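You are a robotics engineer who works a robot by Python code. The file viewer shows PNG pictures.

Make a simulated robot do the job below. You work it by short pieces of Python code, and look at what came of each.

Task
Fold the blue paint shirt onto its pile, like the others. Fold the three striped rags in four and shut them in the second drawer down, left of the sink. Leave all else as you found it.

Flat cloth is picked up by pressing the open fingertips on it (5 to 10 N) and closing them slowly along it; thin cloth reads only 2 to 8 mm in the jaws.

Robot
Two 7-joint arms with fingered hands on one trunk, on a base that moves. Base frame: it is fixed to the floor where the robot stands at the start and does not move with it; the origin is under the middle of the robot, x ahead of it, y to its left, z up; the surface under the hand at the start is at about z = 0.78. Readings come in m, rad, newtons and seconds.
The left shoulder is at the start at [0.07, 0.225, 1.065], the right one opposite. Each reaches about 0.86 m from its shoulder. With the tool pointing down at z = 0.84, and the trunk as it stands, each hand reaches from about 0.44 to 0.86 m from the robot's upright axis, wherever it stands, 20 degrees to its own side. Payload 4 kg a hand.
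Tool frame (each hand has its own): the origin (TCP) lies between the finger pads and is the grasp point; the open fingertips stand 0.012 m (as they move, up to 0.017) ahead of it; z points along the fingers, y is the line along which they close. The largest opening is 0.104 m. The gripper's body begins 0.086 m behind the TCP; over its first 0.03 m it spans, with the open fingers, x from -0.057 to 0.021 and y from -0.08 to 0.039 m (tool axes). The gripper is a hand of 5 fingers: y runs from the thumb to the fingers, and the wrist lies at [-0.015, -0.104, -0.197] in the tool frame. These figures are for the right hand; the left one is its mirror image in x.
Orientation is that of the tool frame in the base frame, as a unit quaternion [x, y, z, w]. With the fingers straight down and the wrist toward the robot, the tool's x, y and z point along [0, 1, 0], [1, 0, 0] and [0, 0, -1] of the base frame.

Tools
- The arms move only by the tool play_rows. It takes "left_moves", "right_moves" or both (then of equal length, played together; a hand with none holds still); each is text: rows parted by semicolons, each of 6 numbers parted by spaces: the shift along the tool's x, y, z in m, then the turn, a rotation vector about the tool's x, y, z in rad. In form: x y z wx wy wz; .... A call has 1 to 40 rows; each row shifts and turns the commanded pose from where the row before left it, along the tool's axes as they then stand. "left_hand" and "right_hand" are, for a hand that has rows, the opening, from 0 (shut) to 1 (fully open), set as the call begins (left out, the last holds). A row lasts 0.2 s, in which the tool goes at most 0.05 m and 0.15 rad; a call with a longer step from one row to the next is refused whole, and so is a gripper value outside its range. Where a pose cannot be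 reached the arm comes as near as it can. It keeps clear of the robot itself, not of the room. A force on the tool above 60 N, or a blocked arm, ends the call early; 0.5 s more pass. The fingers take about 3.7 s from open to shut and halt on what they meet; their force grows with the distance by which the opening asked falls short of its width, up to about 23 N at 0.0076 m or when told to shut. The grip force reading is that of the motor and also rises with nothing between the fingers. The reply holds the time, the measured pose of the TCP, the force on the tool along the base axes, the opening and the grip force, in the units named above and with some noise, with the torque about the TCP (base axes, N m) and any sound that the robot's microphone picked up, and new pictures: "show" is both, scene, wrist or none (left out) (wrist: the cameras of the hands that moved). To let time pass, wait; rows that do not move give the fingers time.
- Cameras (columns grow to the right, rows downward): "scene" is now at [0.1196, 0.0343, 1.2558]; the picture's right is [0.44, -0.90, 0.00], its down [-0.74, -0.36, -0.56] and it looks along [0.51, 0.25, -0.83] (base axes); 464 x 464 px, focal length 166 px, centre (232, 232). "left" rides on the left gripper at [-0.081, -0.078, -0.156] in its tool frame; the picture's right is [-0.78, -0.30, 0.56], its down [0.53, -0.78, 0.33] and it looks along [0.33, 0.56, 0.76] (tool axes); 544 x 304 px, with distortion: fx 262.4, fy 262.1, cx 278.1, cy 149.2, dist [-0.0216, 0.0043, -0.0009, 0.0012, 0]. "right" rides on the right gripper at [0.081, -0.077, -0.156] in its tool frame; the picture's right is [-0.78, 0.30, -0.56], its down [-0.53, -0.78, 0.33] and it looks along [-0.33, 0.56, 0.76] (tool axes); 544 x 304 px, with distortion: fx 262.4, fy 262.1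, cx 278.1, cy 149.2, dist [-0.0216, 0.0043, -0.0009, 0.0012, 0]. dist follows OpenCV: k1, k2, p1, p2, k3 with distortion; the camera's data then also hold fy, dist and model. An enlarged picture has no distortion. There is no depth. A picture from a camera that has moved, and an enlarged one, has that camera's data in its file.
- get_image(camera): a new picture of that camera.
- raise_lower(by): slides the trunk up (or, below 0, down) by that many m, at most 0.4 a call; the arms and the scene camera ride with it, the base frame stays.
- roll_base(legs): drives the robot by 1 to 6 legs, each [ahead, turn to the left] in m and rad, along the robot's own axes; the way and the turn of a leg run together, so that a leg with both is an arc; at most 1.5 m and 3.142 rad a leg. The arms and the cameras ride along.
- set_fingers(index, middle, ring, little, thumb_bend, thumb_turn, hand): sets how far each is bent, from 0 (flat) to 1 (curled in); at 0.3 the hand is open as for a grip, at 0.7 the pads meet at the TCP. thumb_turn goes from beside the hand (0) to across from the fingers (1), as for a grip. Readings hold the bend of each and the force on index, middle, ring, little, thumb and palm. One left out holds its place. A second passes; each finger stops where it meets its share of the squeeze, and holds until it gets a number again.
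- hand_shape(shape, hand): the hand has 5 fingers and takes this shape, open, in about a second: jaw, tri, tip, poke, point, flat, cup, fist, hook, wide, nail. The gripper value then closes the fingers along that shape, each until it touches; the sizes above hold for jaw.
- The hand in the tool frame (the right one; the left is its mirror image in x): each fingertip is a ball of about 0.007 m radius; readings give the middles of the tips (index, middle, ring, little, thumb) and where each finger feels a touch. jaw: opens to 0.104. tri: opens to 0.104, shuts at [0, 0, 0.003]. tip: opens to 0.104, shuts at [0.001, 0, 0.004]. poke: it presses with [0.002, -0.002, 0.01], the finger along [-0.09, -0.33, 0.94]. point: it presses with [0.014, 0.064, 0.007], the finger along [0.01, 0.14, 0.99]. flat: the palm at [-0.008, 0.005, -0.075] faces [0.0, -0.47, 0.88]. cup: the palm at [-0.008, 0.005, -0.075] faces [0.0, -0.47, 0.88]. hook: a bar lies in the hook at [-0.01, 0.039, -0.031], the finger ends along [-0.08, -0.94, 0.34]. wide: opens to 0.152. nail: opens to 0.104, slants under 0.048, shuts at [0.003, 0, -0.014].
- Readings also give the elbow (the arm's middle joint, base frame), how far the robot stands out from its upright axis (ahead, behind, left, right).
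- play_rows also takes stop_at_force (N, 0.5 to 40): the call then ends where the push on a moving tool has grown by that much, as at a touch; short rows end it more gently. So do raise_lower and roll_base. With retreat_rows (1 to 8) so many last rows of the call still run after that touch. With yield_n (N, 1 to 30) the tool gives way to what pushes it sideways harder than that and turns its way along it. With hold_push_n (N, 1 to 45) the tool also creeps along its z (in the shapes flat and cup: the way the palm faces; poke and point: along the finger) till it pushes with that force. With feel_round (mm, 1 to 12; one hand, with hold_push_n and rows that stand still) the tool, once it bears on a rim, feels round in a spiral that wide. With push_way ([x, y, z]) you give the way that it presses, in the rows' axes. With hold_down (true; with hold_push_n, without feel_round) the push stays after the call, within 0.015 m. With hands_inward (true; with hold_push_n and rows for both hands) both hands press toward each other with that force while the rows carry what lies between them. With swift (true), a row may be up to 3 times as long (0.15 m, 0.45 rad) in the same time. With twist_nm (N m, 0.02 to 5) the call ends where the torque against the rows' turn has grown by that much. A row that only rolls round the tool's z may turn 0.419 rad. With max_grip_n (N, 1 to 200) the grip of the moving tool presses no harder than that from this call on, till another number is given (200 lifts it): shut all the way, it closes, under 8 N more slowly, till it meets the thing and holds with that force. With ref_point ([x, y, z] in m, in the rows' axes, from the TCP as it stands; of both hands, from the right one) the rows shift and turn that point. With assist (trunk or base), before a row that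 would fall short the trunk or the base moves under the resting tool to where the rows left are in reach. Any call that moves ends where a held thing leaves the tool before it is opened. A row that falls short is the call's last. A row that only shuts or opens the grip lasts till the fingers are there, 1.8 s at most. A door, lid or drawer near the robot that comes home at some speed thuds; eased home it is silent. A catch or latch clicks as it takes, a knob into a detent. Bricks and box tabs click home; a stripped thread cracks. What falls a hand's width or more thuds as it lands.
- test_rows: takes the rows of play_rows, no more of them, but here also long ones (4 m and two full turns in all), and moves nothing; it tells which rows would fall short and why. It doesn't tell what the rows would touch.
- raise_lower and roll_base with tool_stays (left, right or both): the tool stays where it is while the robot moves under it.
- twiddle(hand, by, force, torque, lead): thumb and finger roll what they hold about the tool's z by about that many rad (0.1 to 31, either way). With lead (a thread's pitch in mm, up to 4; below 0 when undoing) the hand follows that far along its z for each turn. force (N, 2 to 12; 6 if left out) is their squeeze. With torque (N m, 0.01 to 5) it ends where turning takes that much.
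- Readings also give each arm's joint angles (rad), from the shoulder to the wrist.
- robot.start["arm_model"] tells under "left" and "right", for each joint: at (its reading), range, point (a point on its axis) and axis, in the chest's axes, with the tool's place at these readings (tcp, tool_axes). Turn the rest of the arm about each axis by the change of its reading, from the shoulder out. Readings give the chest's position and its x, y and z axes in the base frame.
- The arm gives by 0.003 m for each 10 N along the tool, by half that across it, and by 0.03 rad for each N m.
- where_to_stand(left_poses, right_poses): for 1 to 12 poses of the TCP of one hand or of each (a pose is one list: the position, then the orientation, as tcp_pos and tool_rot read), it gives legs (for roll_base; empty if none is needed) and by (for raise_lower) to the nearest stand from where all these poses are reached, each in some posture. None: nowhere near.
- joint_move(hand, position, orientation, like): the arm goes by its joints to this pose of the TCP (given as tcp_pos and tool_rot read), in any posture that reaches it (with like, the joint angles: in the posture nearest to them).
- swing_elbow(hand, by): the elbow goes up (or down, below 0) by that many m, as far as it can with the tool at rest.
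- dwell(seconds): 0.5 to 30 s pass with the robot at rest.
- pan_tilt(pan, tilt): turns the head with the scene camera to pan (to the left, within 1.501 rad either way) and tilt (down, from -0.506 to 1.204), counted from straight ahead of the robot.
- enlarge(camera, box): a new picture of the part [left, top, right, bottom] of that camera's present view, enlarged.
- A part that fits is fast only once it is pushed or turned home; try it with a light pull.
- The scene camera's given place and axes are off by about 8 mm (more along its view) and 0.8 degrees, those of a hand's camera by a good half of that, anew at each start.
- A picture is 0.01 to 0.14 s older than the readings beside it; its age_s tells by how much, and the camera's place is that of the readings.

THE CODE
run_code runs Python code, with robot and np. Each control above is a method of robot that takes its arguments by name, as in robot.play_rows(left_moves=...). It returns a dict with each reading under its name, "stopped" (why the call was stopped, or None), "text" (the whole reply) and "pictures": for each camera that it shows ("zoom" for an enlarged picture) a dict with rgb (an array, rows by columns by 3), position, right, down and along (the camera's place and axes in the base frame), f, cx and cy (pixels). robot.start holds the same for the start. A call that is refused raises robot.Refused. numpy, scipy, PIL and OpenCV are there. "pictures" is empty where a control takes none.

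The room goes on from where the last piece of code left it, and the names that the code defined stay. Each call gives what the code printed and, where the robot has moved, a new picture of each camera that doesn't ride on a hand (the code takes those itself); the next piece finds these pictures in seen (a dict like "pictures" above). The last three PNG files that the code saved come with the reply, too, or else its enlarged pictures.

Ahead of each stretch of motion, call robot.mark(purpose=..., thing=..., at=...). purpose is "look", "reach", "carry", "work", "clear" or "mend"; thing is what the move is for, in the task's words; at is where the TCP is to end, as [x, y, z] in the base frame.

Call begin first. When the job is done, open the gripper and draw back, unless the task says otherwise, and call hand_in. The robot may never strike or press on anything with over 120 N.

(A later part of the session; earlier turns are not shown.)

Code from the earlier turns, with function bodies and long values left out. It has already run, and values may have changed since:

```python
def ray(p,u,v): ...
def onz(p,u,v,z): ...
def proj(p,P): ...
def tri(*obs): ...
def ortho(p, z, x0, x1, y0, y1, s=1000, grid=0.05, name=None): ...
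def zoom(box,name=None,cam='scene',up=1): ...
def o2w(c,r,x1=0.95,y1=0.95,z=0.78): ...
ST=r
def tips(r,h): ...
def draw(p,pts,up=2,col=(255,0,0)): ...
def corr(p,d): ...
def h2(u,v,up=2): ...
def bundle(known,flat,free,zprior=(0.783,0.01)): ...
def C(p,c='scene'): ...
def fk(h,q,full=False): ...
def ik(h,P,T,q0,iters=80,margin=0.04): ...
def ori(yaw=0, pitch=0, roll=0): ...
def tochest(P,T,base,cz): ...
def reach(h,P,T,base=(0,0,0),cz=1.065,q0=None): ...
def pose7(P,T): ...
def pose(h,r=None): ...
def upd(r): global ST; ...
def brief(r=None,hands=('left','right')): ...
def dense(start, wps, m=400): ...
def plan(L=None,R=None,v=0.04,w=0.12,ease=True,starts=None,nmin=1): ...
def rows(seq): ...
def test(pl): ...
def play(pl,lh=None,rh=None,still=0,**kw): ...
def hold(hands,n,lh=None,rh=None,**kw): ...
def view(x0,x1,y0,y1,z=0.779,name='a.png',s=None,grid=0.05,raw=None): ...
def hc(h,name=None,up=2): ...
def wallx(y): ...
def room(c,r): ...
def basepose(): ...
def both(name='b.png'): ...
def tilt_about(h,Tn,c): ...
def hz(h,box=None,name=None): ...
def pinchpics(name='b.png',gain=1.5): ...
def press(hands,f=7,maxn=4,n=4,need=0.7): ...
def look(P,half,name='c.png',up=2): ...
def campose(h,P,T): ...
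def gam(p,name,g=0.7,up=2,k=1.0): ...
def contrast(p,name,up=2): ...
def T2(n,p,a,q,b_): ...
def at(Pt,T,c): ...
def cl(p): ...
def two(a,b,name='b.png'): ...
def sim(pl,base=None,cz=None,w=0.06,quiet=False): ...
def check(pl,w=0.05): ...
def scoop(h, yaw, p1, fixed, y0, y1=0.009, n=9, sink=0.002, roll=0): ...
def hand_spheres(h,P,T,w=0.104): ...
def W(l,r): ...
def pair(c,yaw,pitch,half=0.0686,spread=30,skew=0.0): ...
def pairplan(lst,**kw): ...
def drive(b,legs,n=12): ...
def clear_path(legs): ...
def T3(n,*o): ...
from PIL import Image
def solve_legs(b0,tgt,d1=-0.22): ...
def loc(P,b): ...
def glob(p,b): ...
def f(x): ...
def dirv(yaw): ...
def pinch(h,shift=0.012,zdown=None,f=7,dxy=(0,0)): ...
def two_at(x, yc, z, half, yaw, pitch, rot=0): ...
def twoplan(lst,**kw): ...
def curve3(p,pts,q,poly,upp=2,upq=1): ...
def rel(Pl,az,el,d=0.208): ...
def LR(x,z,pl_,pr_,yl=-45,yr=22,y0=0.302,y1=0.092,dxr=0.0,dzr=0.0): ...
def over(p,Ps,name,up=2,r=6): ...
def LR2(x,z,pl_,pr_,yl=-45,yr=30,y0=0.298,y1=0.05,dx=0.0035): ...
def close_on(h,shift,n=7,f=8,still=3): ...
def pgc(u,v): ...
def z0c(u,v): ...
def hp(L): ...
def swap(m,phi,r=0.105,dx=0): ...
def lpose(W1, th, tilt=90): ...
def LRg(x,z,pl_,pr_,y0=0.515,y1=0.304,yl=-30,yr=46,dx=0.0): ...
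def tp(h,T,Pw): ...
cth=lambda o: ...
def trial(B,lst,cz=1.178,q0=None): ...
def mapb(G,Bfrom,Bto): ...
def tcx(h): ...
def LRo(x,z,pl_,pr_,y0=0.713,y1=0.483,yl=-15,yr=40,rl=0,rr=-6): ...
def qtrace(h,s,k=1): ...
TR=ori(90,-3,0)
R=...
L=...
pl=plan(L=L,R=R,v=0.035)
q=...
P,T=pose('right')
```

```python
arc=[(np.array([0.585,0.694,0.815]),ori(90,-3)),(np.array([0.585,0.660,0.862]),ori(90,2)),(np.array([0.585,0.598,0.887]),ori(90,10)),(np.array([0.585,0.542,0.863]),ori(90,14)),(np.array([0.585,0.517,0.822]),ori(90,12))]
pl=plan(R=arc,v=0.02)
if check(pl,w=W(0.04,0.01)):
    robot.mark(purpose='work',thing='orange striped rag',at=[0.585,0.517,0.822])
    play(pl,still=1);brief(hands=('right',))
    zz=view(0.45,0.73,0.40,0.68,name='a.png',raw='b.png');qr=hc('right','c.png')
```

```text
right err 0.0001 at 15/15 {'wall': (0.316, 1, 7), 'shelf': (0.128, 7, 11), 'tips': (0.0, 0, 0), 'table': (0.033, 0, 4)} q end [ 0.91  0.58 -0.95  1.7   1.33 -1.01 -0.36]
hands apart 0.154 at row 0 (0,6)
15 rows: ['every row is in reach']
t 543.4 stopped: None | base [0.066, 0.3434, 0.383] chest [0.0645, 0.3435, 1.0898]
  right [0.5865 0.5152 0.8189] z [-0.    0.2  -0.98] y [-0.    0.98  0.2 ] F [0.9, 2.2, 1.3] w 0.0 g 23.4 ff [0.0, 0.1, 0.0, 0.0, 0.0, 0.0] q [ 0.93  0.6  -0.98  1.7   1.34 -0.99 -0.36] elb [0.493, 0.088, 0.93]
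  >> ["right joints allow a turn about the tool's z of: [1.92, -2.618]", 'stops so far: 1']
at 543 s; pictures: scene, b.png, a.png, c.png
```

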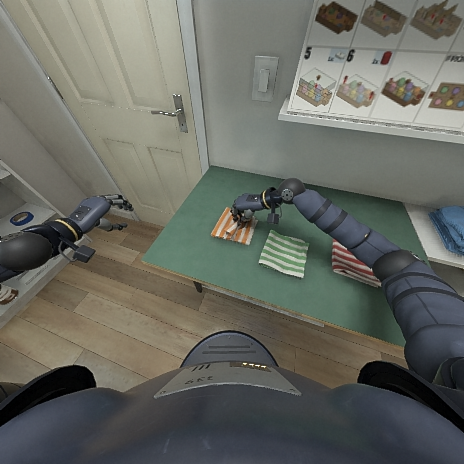

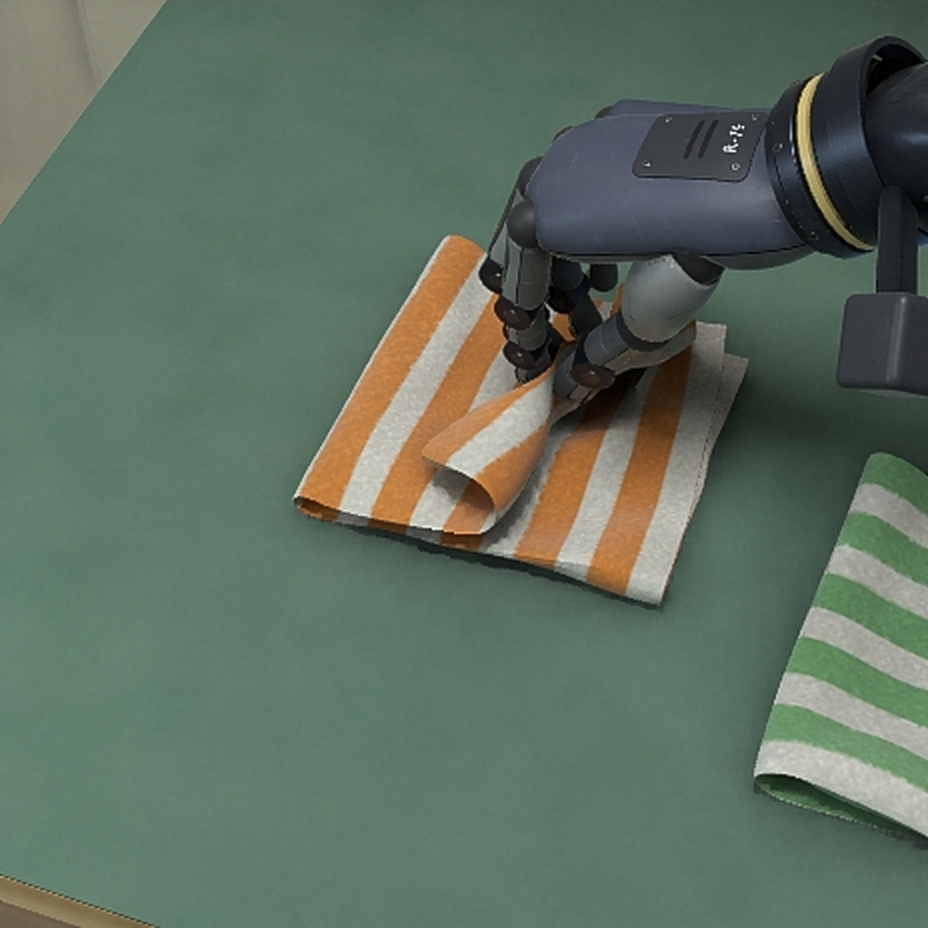

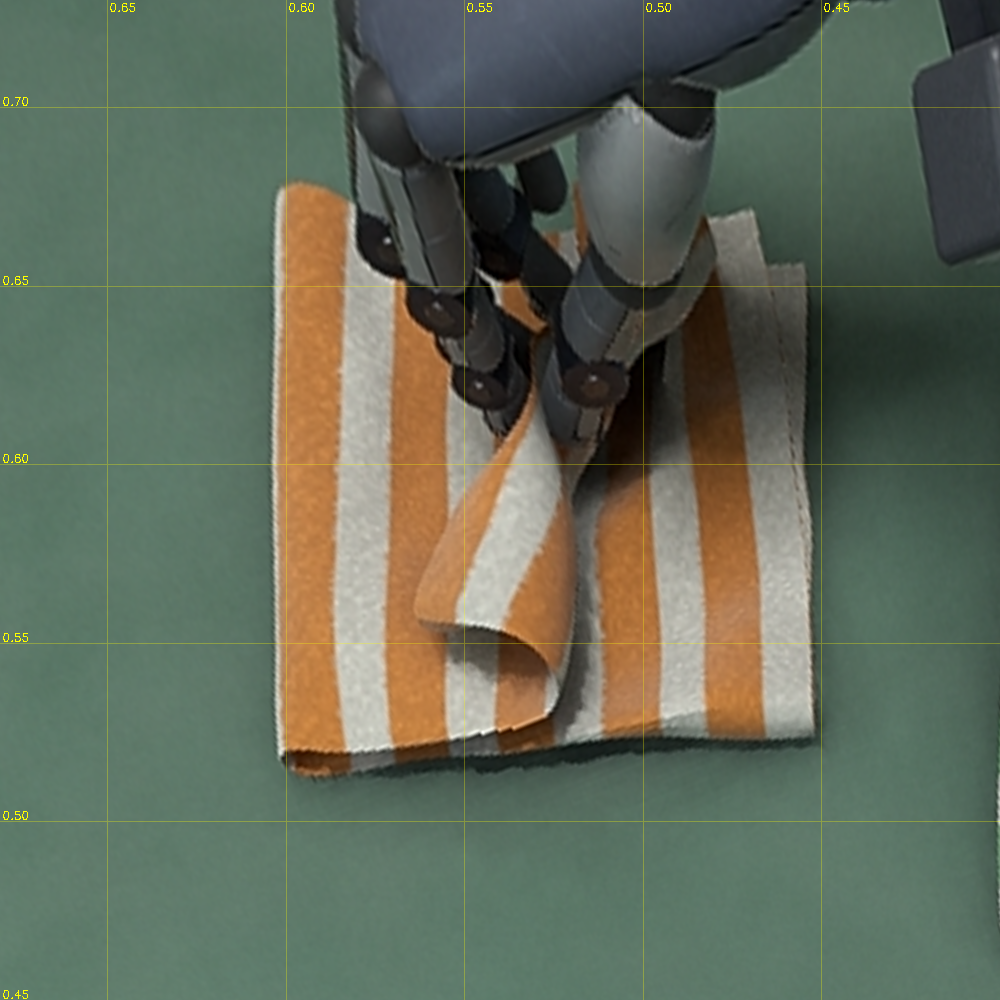

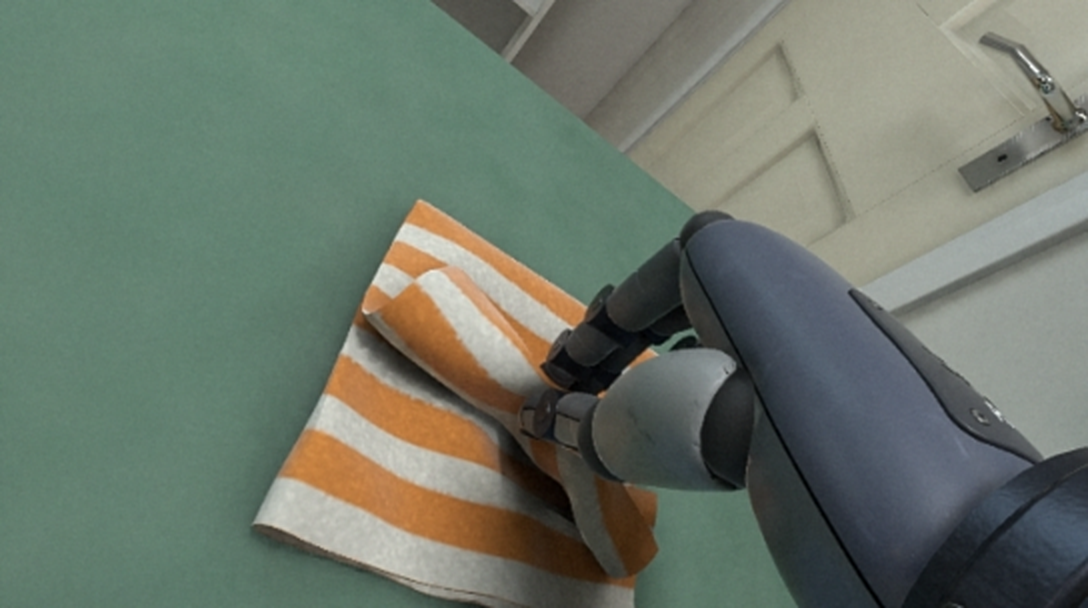

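```python
P,T=pose('right');th=P+T@np.array([0,-0.009,0.004]);s=[(P,T)]
n=10
for k in range(1,n+1):
    a=k/n;Tn=ori(90,12-27*min(1,a*1.15));yo=-0.009-0.030*a
    s.append((th+[0,-0.006*a,0.014*a]-Tn@np.array([0,yo,0.004]),Tn))
pl={'right':s}
if check(pl,w=W(0.04,0.06)):
    robot.mark(purpose='clear',thing='orange striped rag',at=[float(x) for x in s[-1][0]])
    play(pl,rh=0.6,still=1);brief(hands=('right',));print(tips(ST,'right'))
    zz=view(0.45,0.73,0.40,0.68,name='a.png',raw='b.png');qr=hc('right','c.png')
```

```text
right err 0.0001 at 10/10 {'wall': (0.323, 10, 7), 'shelf': (0.133, 10, 11), 'tips': (0.017, 0, 3), 'table': (0.048, 9, 4)} q end [ 1.21  0.32 -1.18  1.42  1.25 -1.4  -0.19]
hands apart 0.251 at row 10 (0,6)
10 rows: ['every row is in reach']
t 545.7 stopped: None | base [0.066, 0.3434, 0.383] chest [0.0644, 0.3436, 1.0898]
  right [0.5866 0.5401 0.8208] z [-0.   -0.26 -0.97] y [ 0.    0.97 -0.26] F [-0.5, -0.4, 3.0] w 0.0622 g 0.1 ff [0.0, 0.0, 0.0, 0.0, 0.0, 0.0] q [ 1.2   0.32 -1.17  1.42  1.25 -1.4  -0.19] elb [0.524, 0.195, 0.982]
  >> ["right joints allow a turn about the tool's z of: [2.618, -1.222]", 'stops so far: 1']
[[0.5807 0.5762 0.8067]
 [0.5984 0.5761 0.8069]
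 [0.6134 0.5775 0.8102]
 [0.6289 0.5828 0.8212]
 [0.5865 0.5019 0.828 ]]
at 546 s; pictures: scene, b.png, a.png, c.png
```

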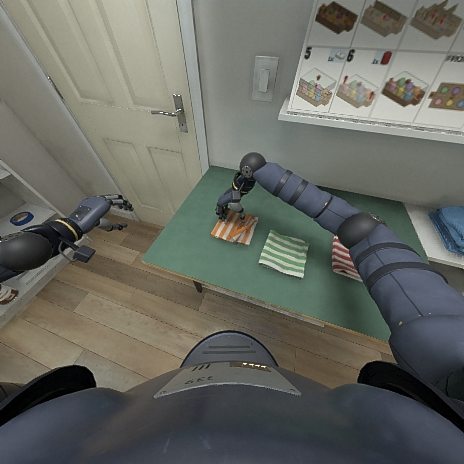

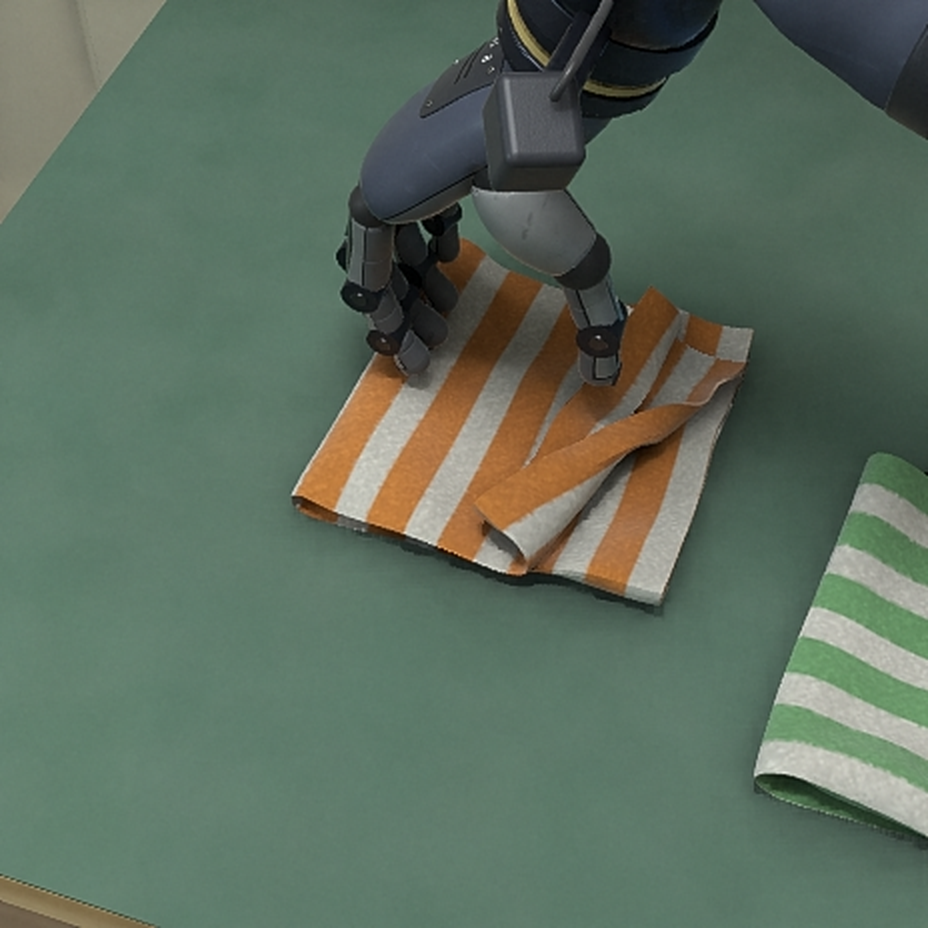

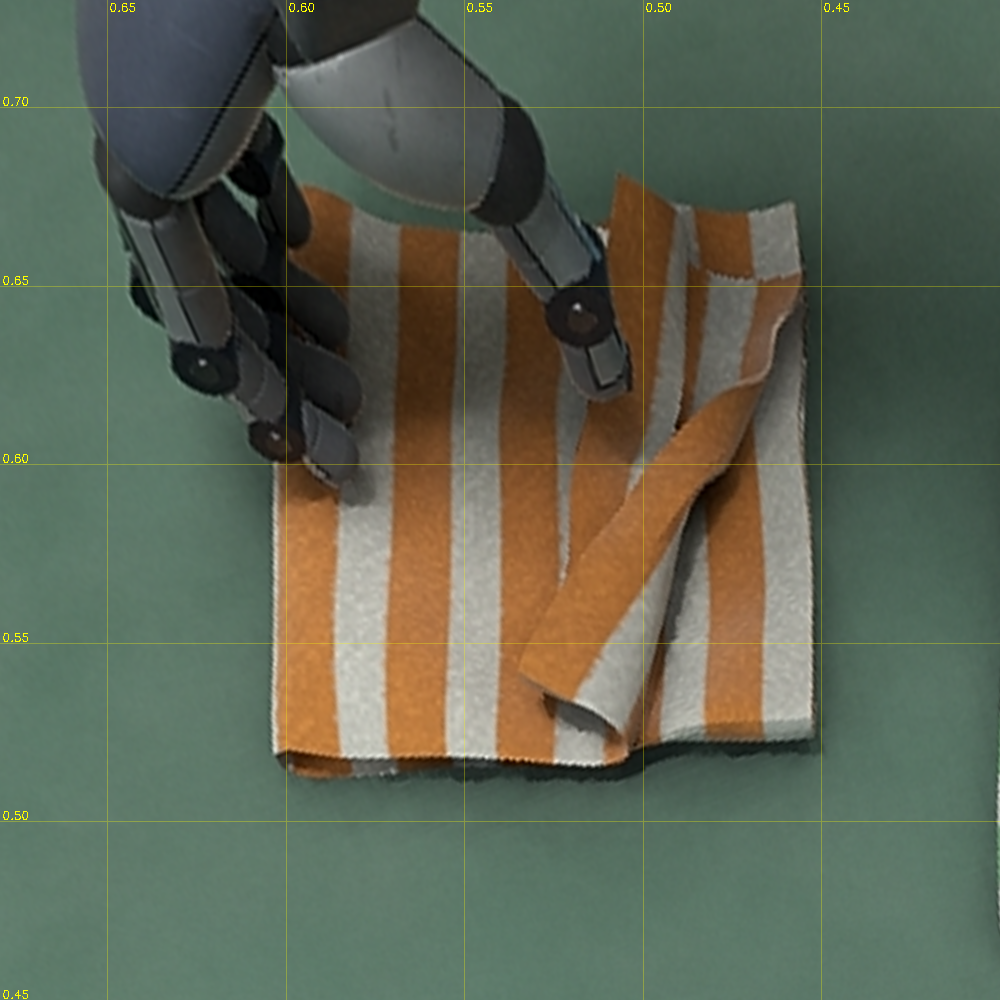

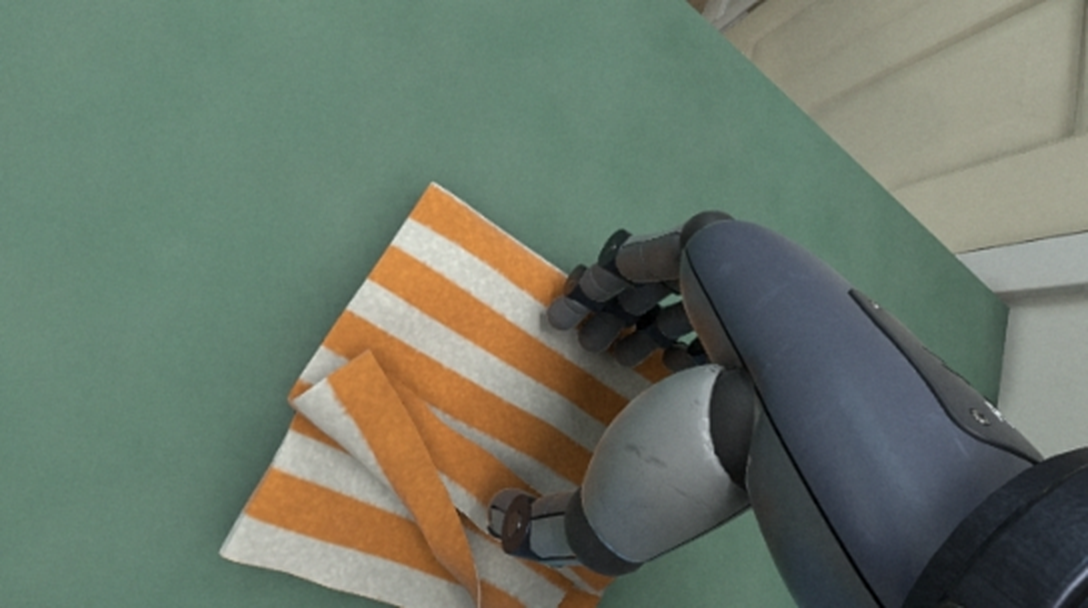

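```python
P,T=pose('right');ci=T.T@(tips(ST,'right')[0]-P);TT=ori(90,-16)
R=[at([0.570,0.556,0.801],TT,ci),at([0.565,0.535,0.7975],TT,ci),at([0.565,0.50,0.797],TT,ci),at([0.565,0.462,0.7965],TT,ci),at([0.565,0.448,0.803],TT,ci),at([0.57,0.455,0.85],TT,ci)]
p1=plan(R=R[:5],v=0.013,ease=False);p3=plan(R=R[5:],v=0.022,starts={'right':R[4]})
pl={'right':p1['right']+p3['right'][1:]}
if check(pl,w=W(0.04,0.06)):
    robot.mark(purpose='work',thing='orange striped rag',at=[float(x) for x in R[4][0]])
    play(pl,still=1);brief(hands=('right',))
    zz=view(0.45,0.73,0.40,0.68,name='a.png',raw='b.png');qr=hc('right','c.png')
```

```text
right err 0.0003 at 9/15 {'wall': (0.322, 0, 7), 'shelf': (0.133, 0, 11), 'tips': (0.008, 8, 0), 'table': (0.038, 9, 4)} q end [ 1.19  0.66 -1.08  1.78  1.38 -1.51 -0.16]
hands apart 0.251 at row 0 (0,6)
15 rows: ['every row is in reach']
t 549.1 stopped: None | base [0.066, 0.3434, 0.383] chest [0.0644, 0.3435, 1.0893]
  right [0.5758 0.4193 0.8648] z [ 0.   -0.27 -0.96] y [ 0.    0.96 -0.27] F [0.0, -0.7, 0.1] w 0.0622 g 0.1 ff [0.1, 0.0, 0.1, 0.0, 0.0, 0.1] q [ 1.2   0.66 -1.09  1.79  1.38 -1.5  -0.16] elb [0.521, 0.082, 0.998]
  >> ["right joints allow a turn about the tool's z of: [3.316, -2.618]", 'stops so far: 1']
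at 549 s; pictures: scene, b.png, a.png, c.png
```

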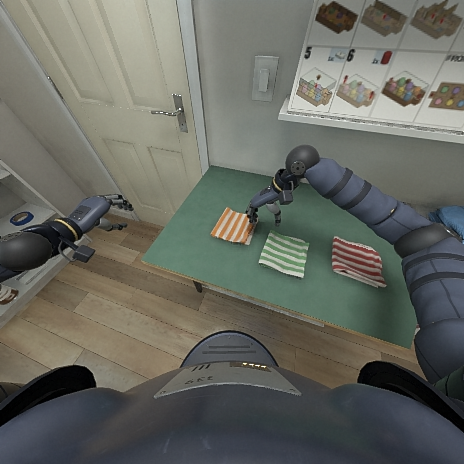

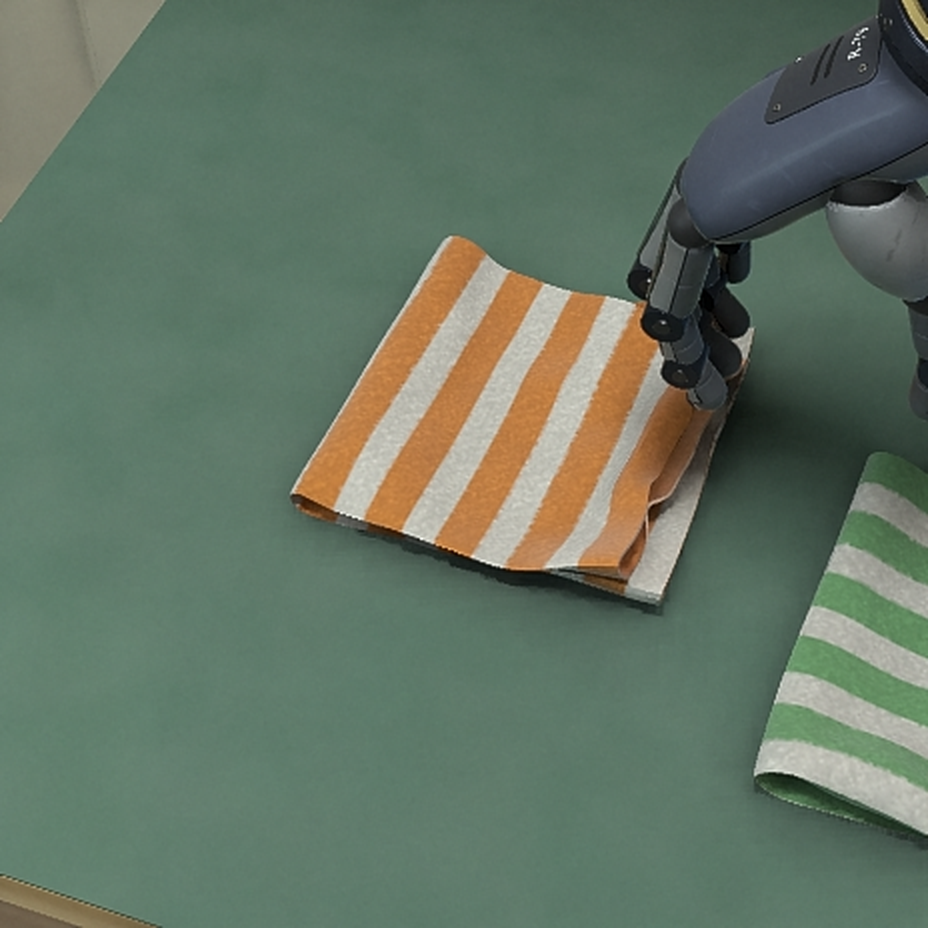

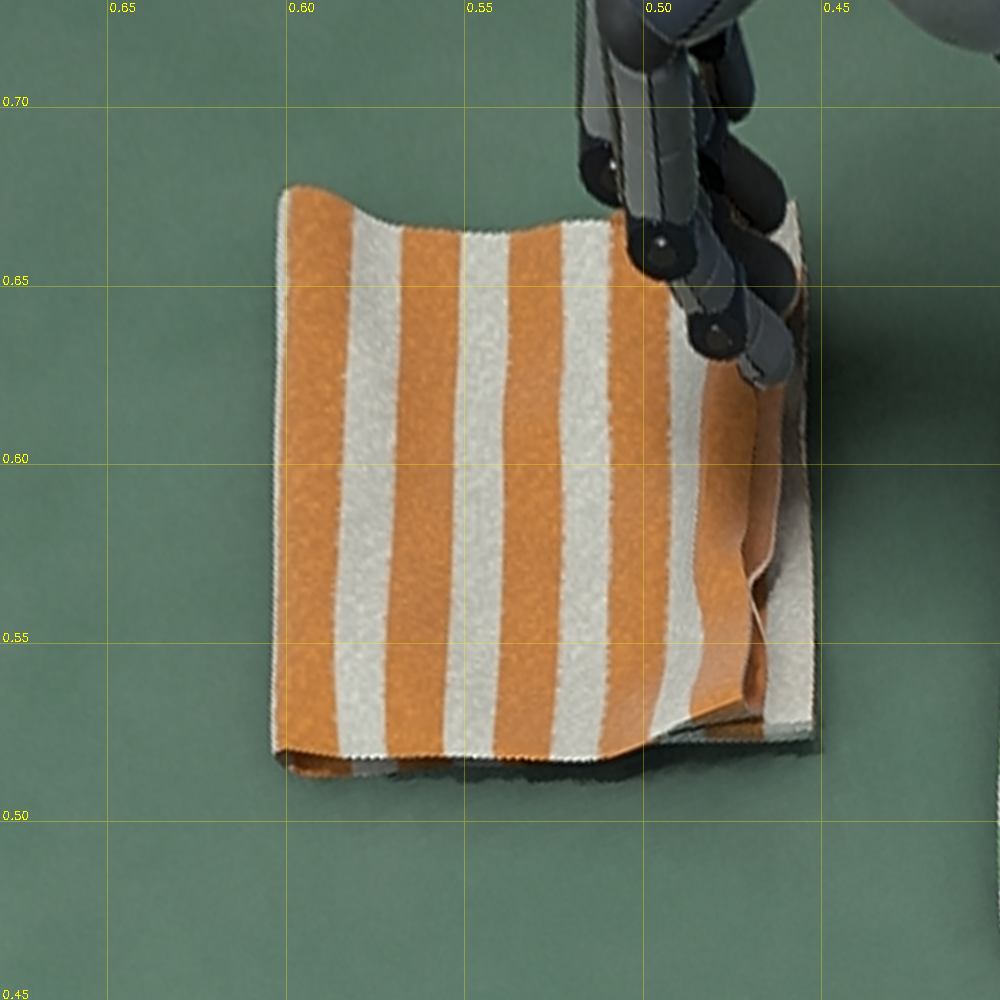

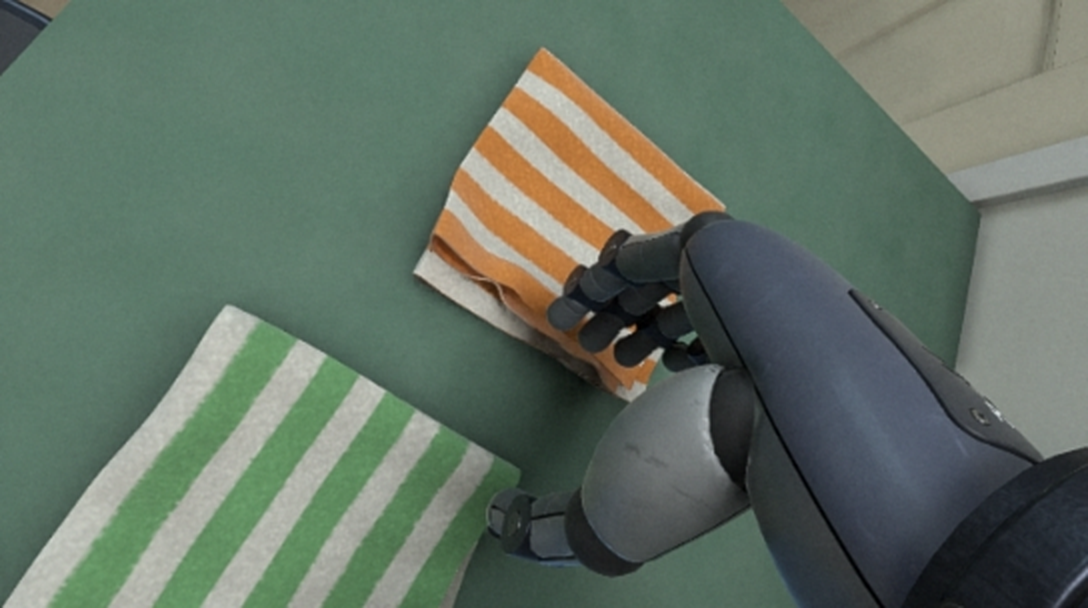

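```python
TR=ori(90,-3,0)
R=[(np.array([0.58,0.53,0.858]),ori(90,-8)),(np.array([0.583,0.586,0.835]),TR),(np.array([0.583,0.5865,0.806]),TR)]
pl=plan(R=R,v=0.03)
if check(pl,w=W(0.04,0.04)):
    robot.mark(purpose='reach',thing='orange striped rag',at=[0.583,0.5865,0.795])
    play(pl,rh=0.31,still=1);brief(hands=('right',));print(tips(ST,'right'))
    pz=look([0.583,0.585,0.80],0.10,'a.png');qr=hc('right','c.png')
```

```text
right err 0.0003 at 1/9 {'wall': (0.324, 8, 7), 'shelf': (0.133, 6, 11), 'tips': (0.012, 9, 0), 'table': (0.045, 9, 4)} q end [ 1.12  0.3  -1.14  1.41  1.22 -1.18 -0.23]
hands apart 0.224 at row 7 (0,4)
9 rows: ['every row is in reach']
t 551.6 stopped: None | base [0.066, 0.3434, 0.383] chest [0.0645, 0.3435, 1.0887]
  right [0.5831 0.5863 0.8057] z [-0.   -0.06 -1.  ] y [-0.    1.   -0.06] F [1.8, -0.4, 1.1] w 0.0324 g 0.0 ff [0.0, 0.0, 0.0, 0.1, 0.1, 0.1] q [ 1.13  0.3  -1.14  1.4   1.23 -1.19 -0.23] elb [0.515, 0.198, 0.959]
  >> ["right joints allow a turn about the tool's z of: [2.793, -1.222]", 'stops so far: 1']
[[0.5771 0.6088 0.8002]
 [0.594  0.6087 0.8007]
 [0.6099 0.6095 0.8027]
 [0.6247 0.6133 0.8166]
 [0.5829 0.5624 0.8042]]
at 552 s; pictures: scene, a.png, c.png
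```

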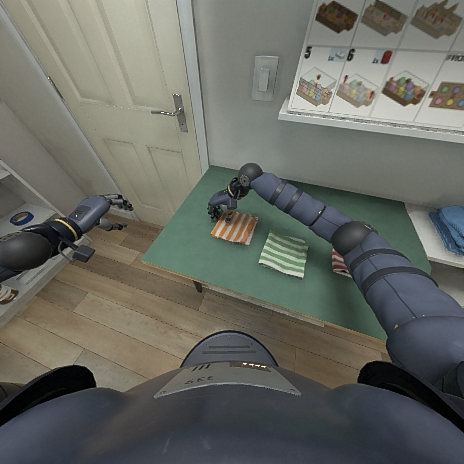

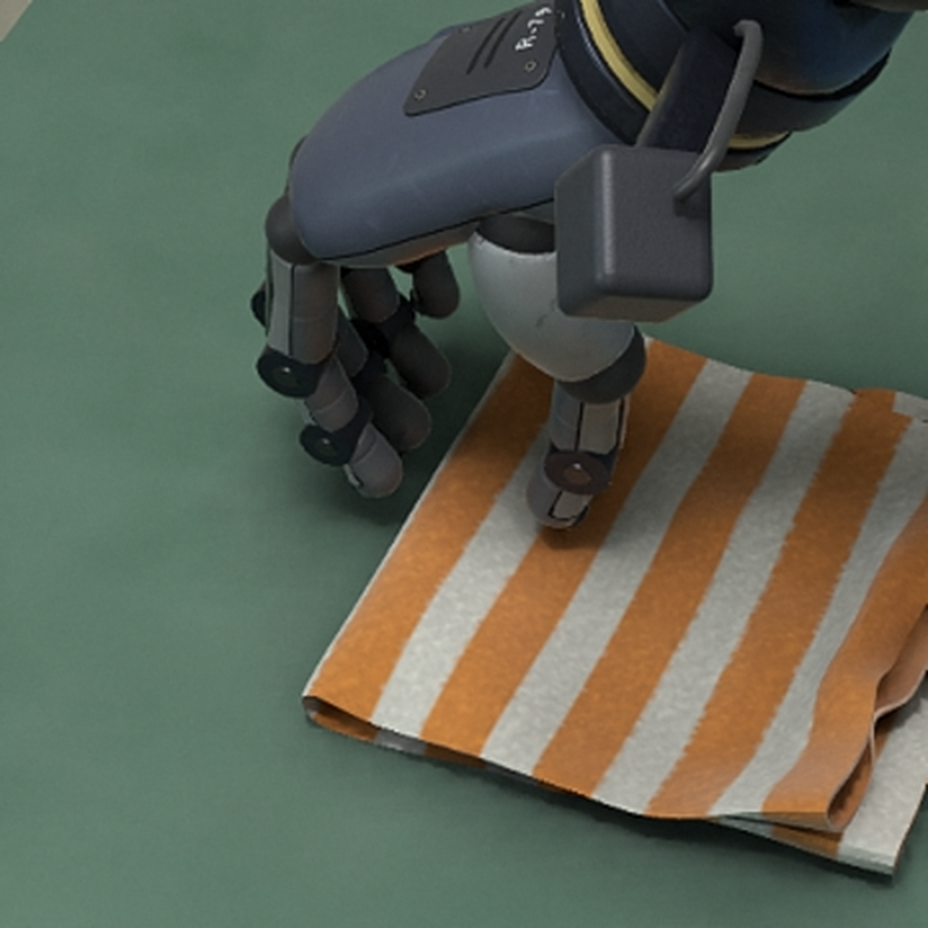

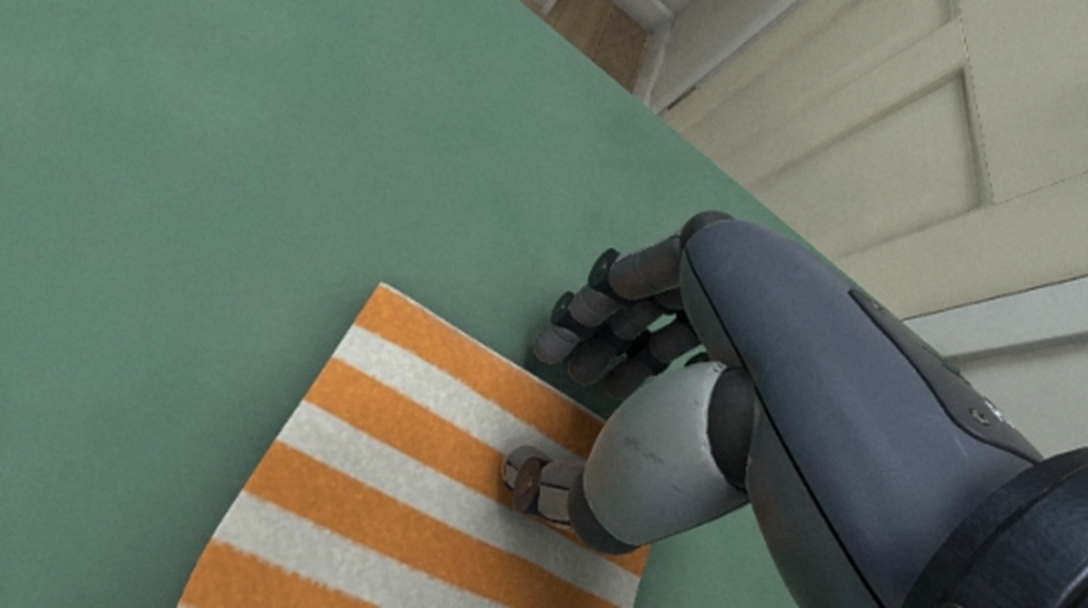

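```python
P,T=pose('right')
play({'right':[(P,T),(P-[0,0,0.005],T),(P-[0,0,0.009],T)]})
press(['right'],f=5,maxn=2,n=3);brief(hands=('right',));print(tips(ST,'right')[[0,1,4]])
pl=scoop('right',90,20,'thumb',0.0235,0.009,n=7,sink=-0.001)
play(pl,rh=0,still=2);brief(hands=('right',));print(tips(ST,'right')[[0,1,4]],ST['right_fingertips'])
pz=look([0.583,0.575,0.80],0.10,'a.png');qr=hc('right','c.png')
```

```text
t 554.1 stopped: None | base [0.066, 0.3434, 0.383] chest [0.064, 0.3434, 1.0888]
  right [0.5825 0.5868 0.7939] z [-0.   -0.05 -1.  ] y [-0.    1.   -0.05] F [-1.3, 1.4, 5.3] w 0.0326 g 0.0 ff [2.5, 0.0, 0.0, 0.0, 0.0, 0.0] q [ 1.11  0.29 -1.15  1.39  1.22 -1.17 -0.24] elb [0.513, 0.198, 0.953]
  >> ["right joints allow a turn about the tool's z of: [2.793, -1.222]", 'stops so far: 1']
[[0.5765 0.6093 0.7885]
 [0.5934 0.6092 0.789 ]
 [0.5823 0.5629 0.7923]]
t 556.4 stopped: None | base [0.066, 0.3434, 0.383] chest [0.0642, 0.3433, 1.0887]
  right [0.583  0.5696 0.7989] z [ 0.    0.34 -0.94] y [-0.    0.94  0.34] F [2.0, 0.0, 4.7] w 0.0 g 23.3 ff [0.1, 0.0, 0.0, 0.1, 0.1, 0.0] q [ 0.87  0.49 -0.99  1.59  1.33 -0.82 -0.45] elb [0.484, 0.119, 0.904]
  >> ["right joints allow a turn about the tool's z of: [2.269, -2.618]", 'stops so far: 1']
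[[0.5773 0.5774 0.7963]
 [0.5961 0.576  0.7958]
 [0.583  0.5629 0.794 ]] [[0.0057, 0.0065, 0.0051], [-0.0131, 0.0049, 0.0051], [-0.0271, 0.0003, 0.0011], [-0.0432, 0.0011, -0.0124], [0.0, -0.008, 0.0023]]
at 557 s; pictures: scene, a.png, c.png
```

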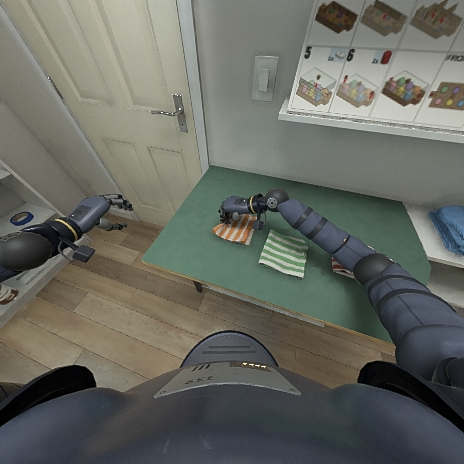

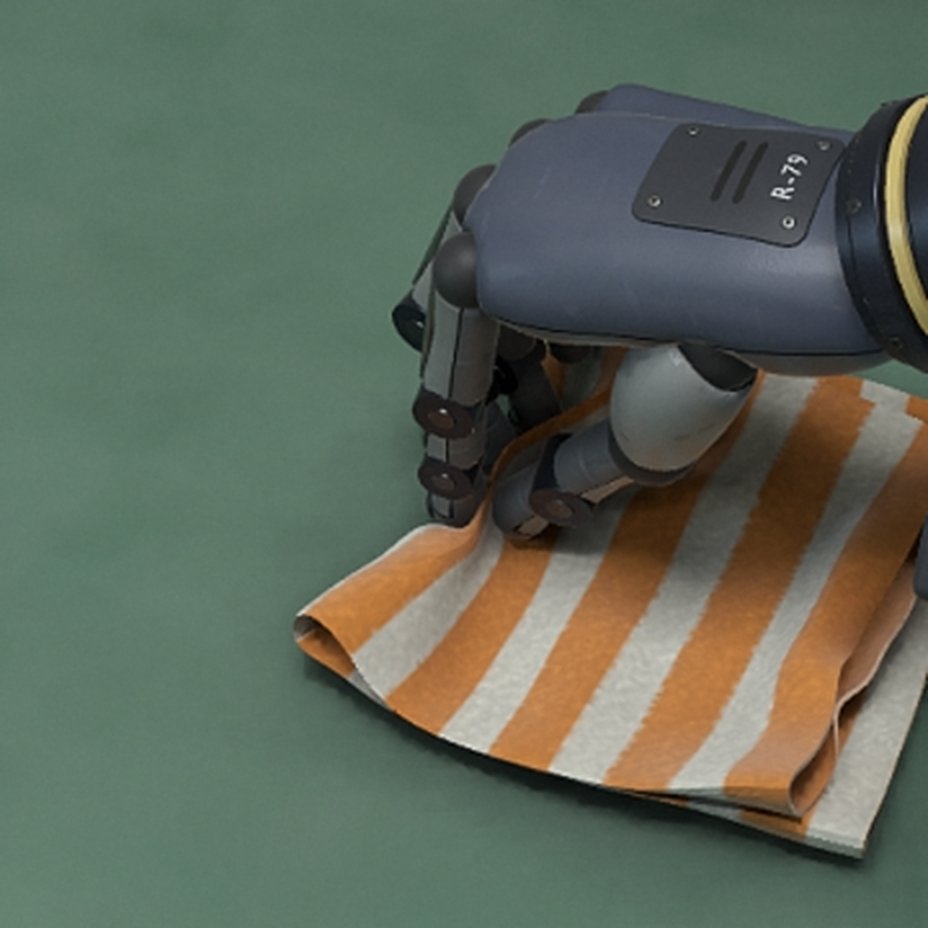

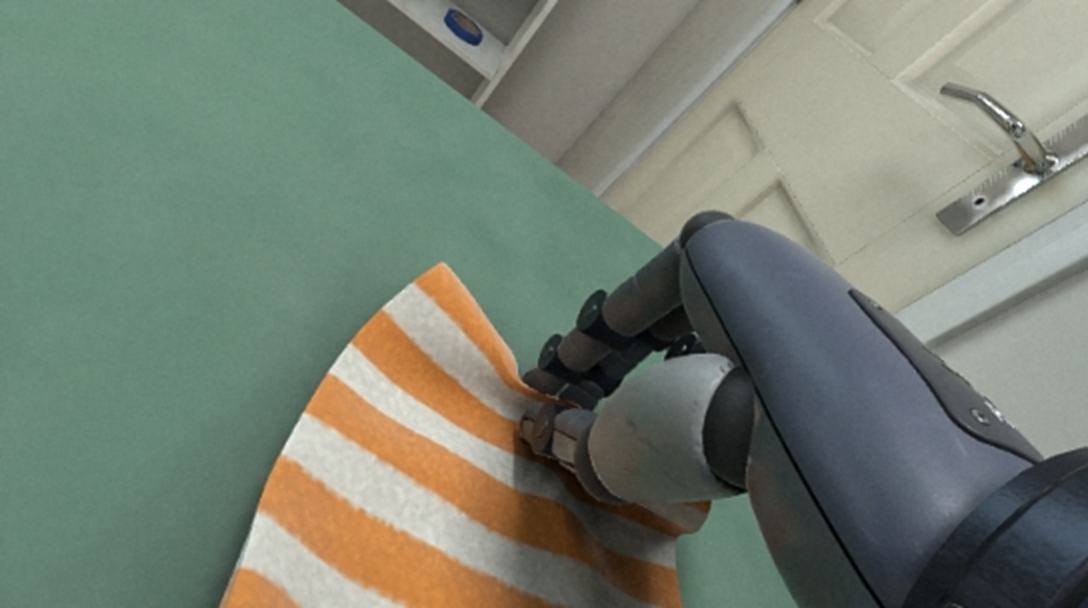

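```python
R=[(np.array([0.583,0.555,0.84]),ori(90,16)),(np.array([0.578,0.505,0.905]),ori(86,12)),(np.array([0.56,0.46,0.975]),ori(78,12))]
pl=plan(R=R,v=0.022)
if check(pl,w=W(0.04,0.01)):
    robot.mark(purpose='carry',thing='orange striped rag',at=[0.56,0.46,0.975])
    play(pl,still=2);brief(hands=('right',))
    pz=look([0.56,0.46,0.90],0.14,'a.png');both('c.png')
```

```text
right err 0.0002 at 11/11 {'wall': (0.328, 2, 7), 'shelf': (0.148, 5, 11), 'tips': (0.001, 0, 3), 'table': (0.039, 0, 8)} q end [ 1.15  0.76 -0.85  2.03  1.34 -1.23  0.14]
hands apart 0.260 at row 1 (0,4)
11 rows: ['every row is in reach']
t 559.3 stopped: None | base [0.066, 0.3434, 0.383] chest [0.0645, 0.3434, 1.0888]
  right [0.5603 0.4595 0.9731] z [ 0.04  0.21 -0.98] y [0.21 0.95 0.21] F [-0.9, 1.1, 0.8] w 0.0 g 23.3 ff [0.1, 0.0, 0.0, 0.0, 0.0, 0.1] q [ 1.14  0.77 -0.85  2.04  1.34 -1.22  0.15] elb [0.509, 0.044, 0.998]
  >> ["right joints allow a turn about the tool's z of: [2.618, -3.142]", 'stops so far: 1']
at 560 s; pictures: scene, a.png, c.png
```

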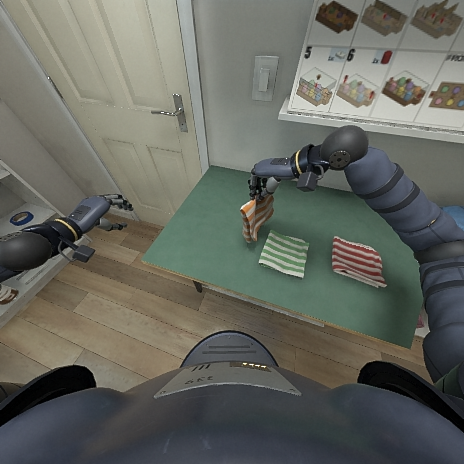

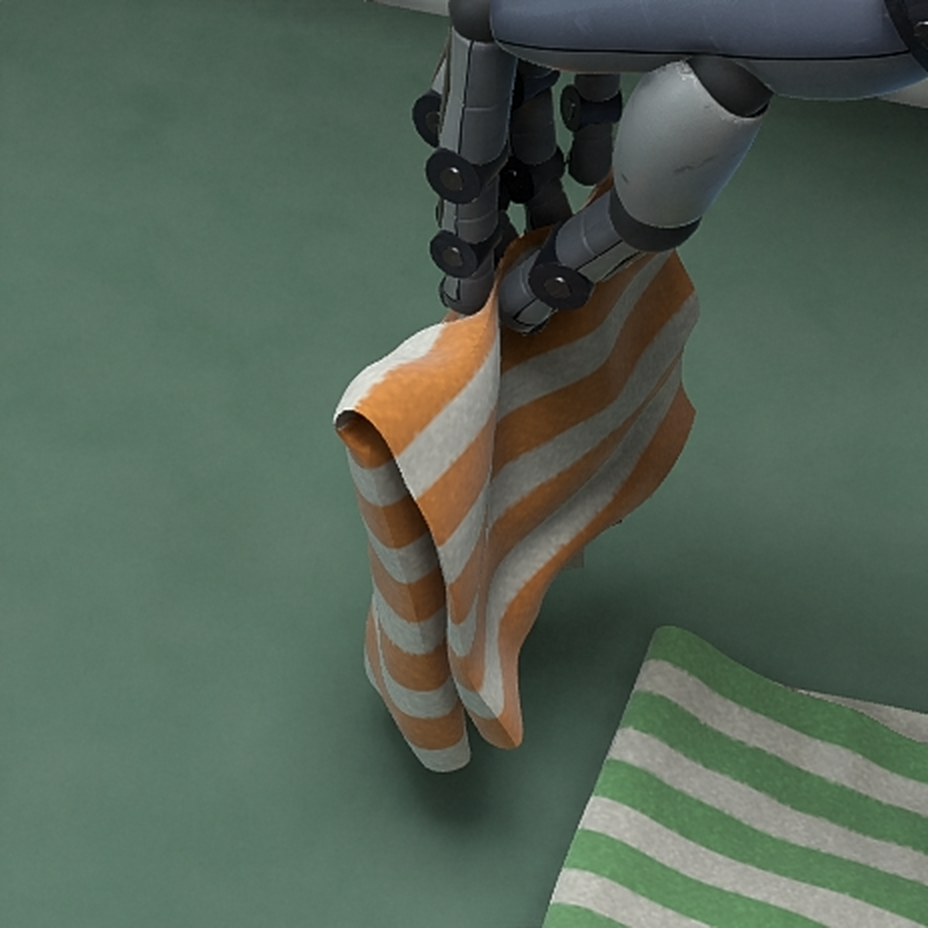

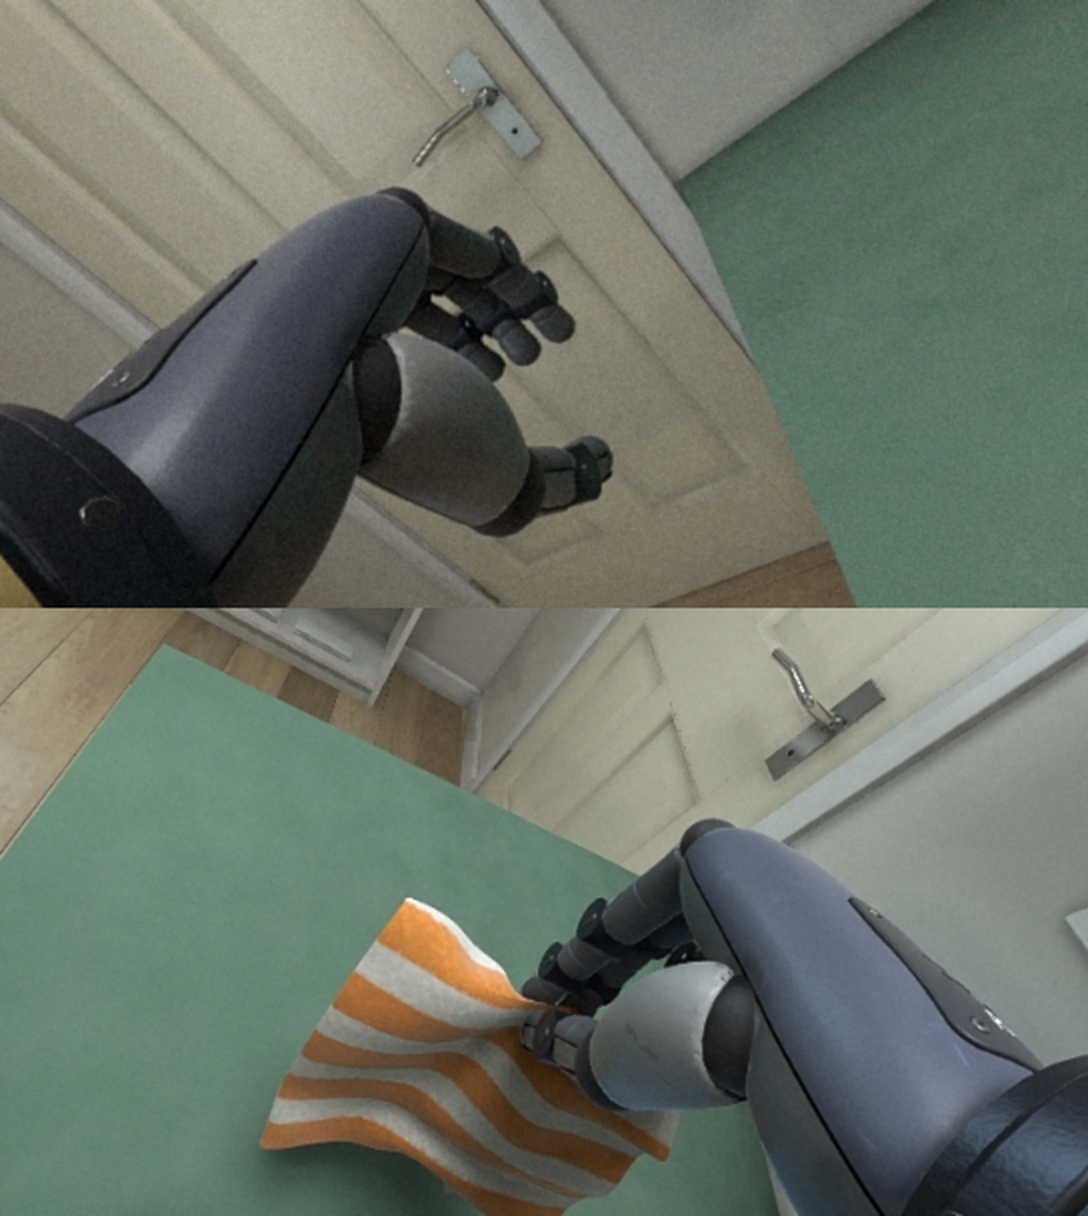

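```python
legs=[[-0.32,0.0],[0.0,-1.896],[0.19,0.0]]
path=drive(np.array(basepose()),legs,4);print(path[-1])
Gend=mapb(pose('right'),basepose(),path[-1]);print(Gend[0],mapb(pose('left'),basepose(),path[-1])[0])
robot.mark(purpose='carry',thing='orange striped rag',at=[float(x) for x in Gend[0]])
r=upd(robot.roll_base(legs=legs));brief();print([l for l in r['text'].split('\n') if 'stands out' in l])
p=robot.get_image(camera='scene')['pictures']['scene'];Image.fromarray(p['rgb']).resize((928,928),Image.LANCZOS).save('a.png')
```

```text
[-0.2212  0.034  -1.5124]
[-0.2696 -0.4729  0.9731] [ 0.1229 -0.4359  0.9089]
t 567.5 stopped: None | base [-0.2164, 0.0334, -1.495] chest [-0.2163, 0.0331, 1.0888]
  left [ 0.1363 -0.4302  0.9097] z [-0.12 -0.56 -0.82] y [-0.18 -0.8   0.57] F [-2.4, -0.6, 0.7] w 0.0358 g 0.1 ff [0.1, 0.0, 0.0, 0.1, 0.1, 0.1] q [ 1.43  1.68 -1.74  2.31  0.08 -0.36  1.39] elb [0.341, 0.021, 1.088]
  right [-0.2545 -0.4746  0.9742] z [ 0.18 -0.1  -0.98] y [ 0.85 -0.49  0.21] F [-0.6, -0.7, 2.2] w 0.0 g 23.2 ff [0.0, 0.1, 0.0, 0.1, 0.0, 0.1] q [ 1.14  0.77 -0.85  2.04  1.34 -1.22  0.15] elb [-0.635, -0.303, 0.998]
  >> ['stops so far: 1']
['stands out: [0.56, 0.27, 0.62, 0.52]']
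at 568 s; pictures: scene, a.png
```

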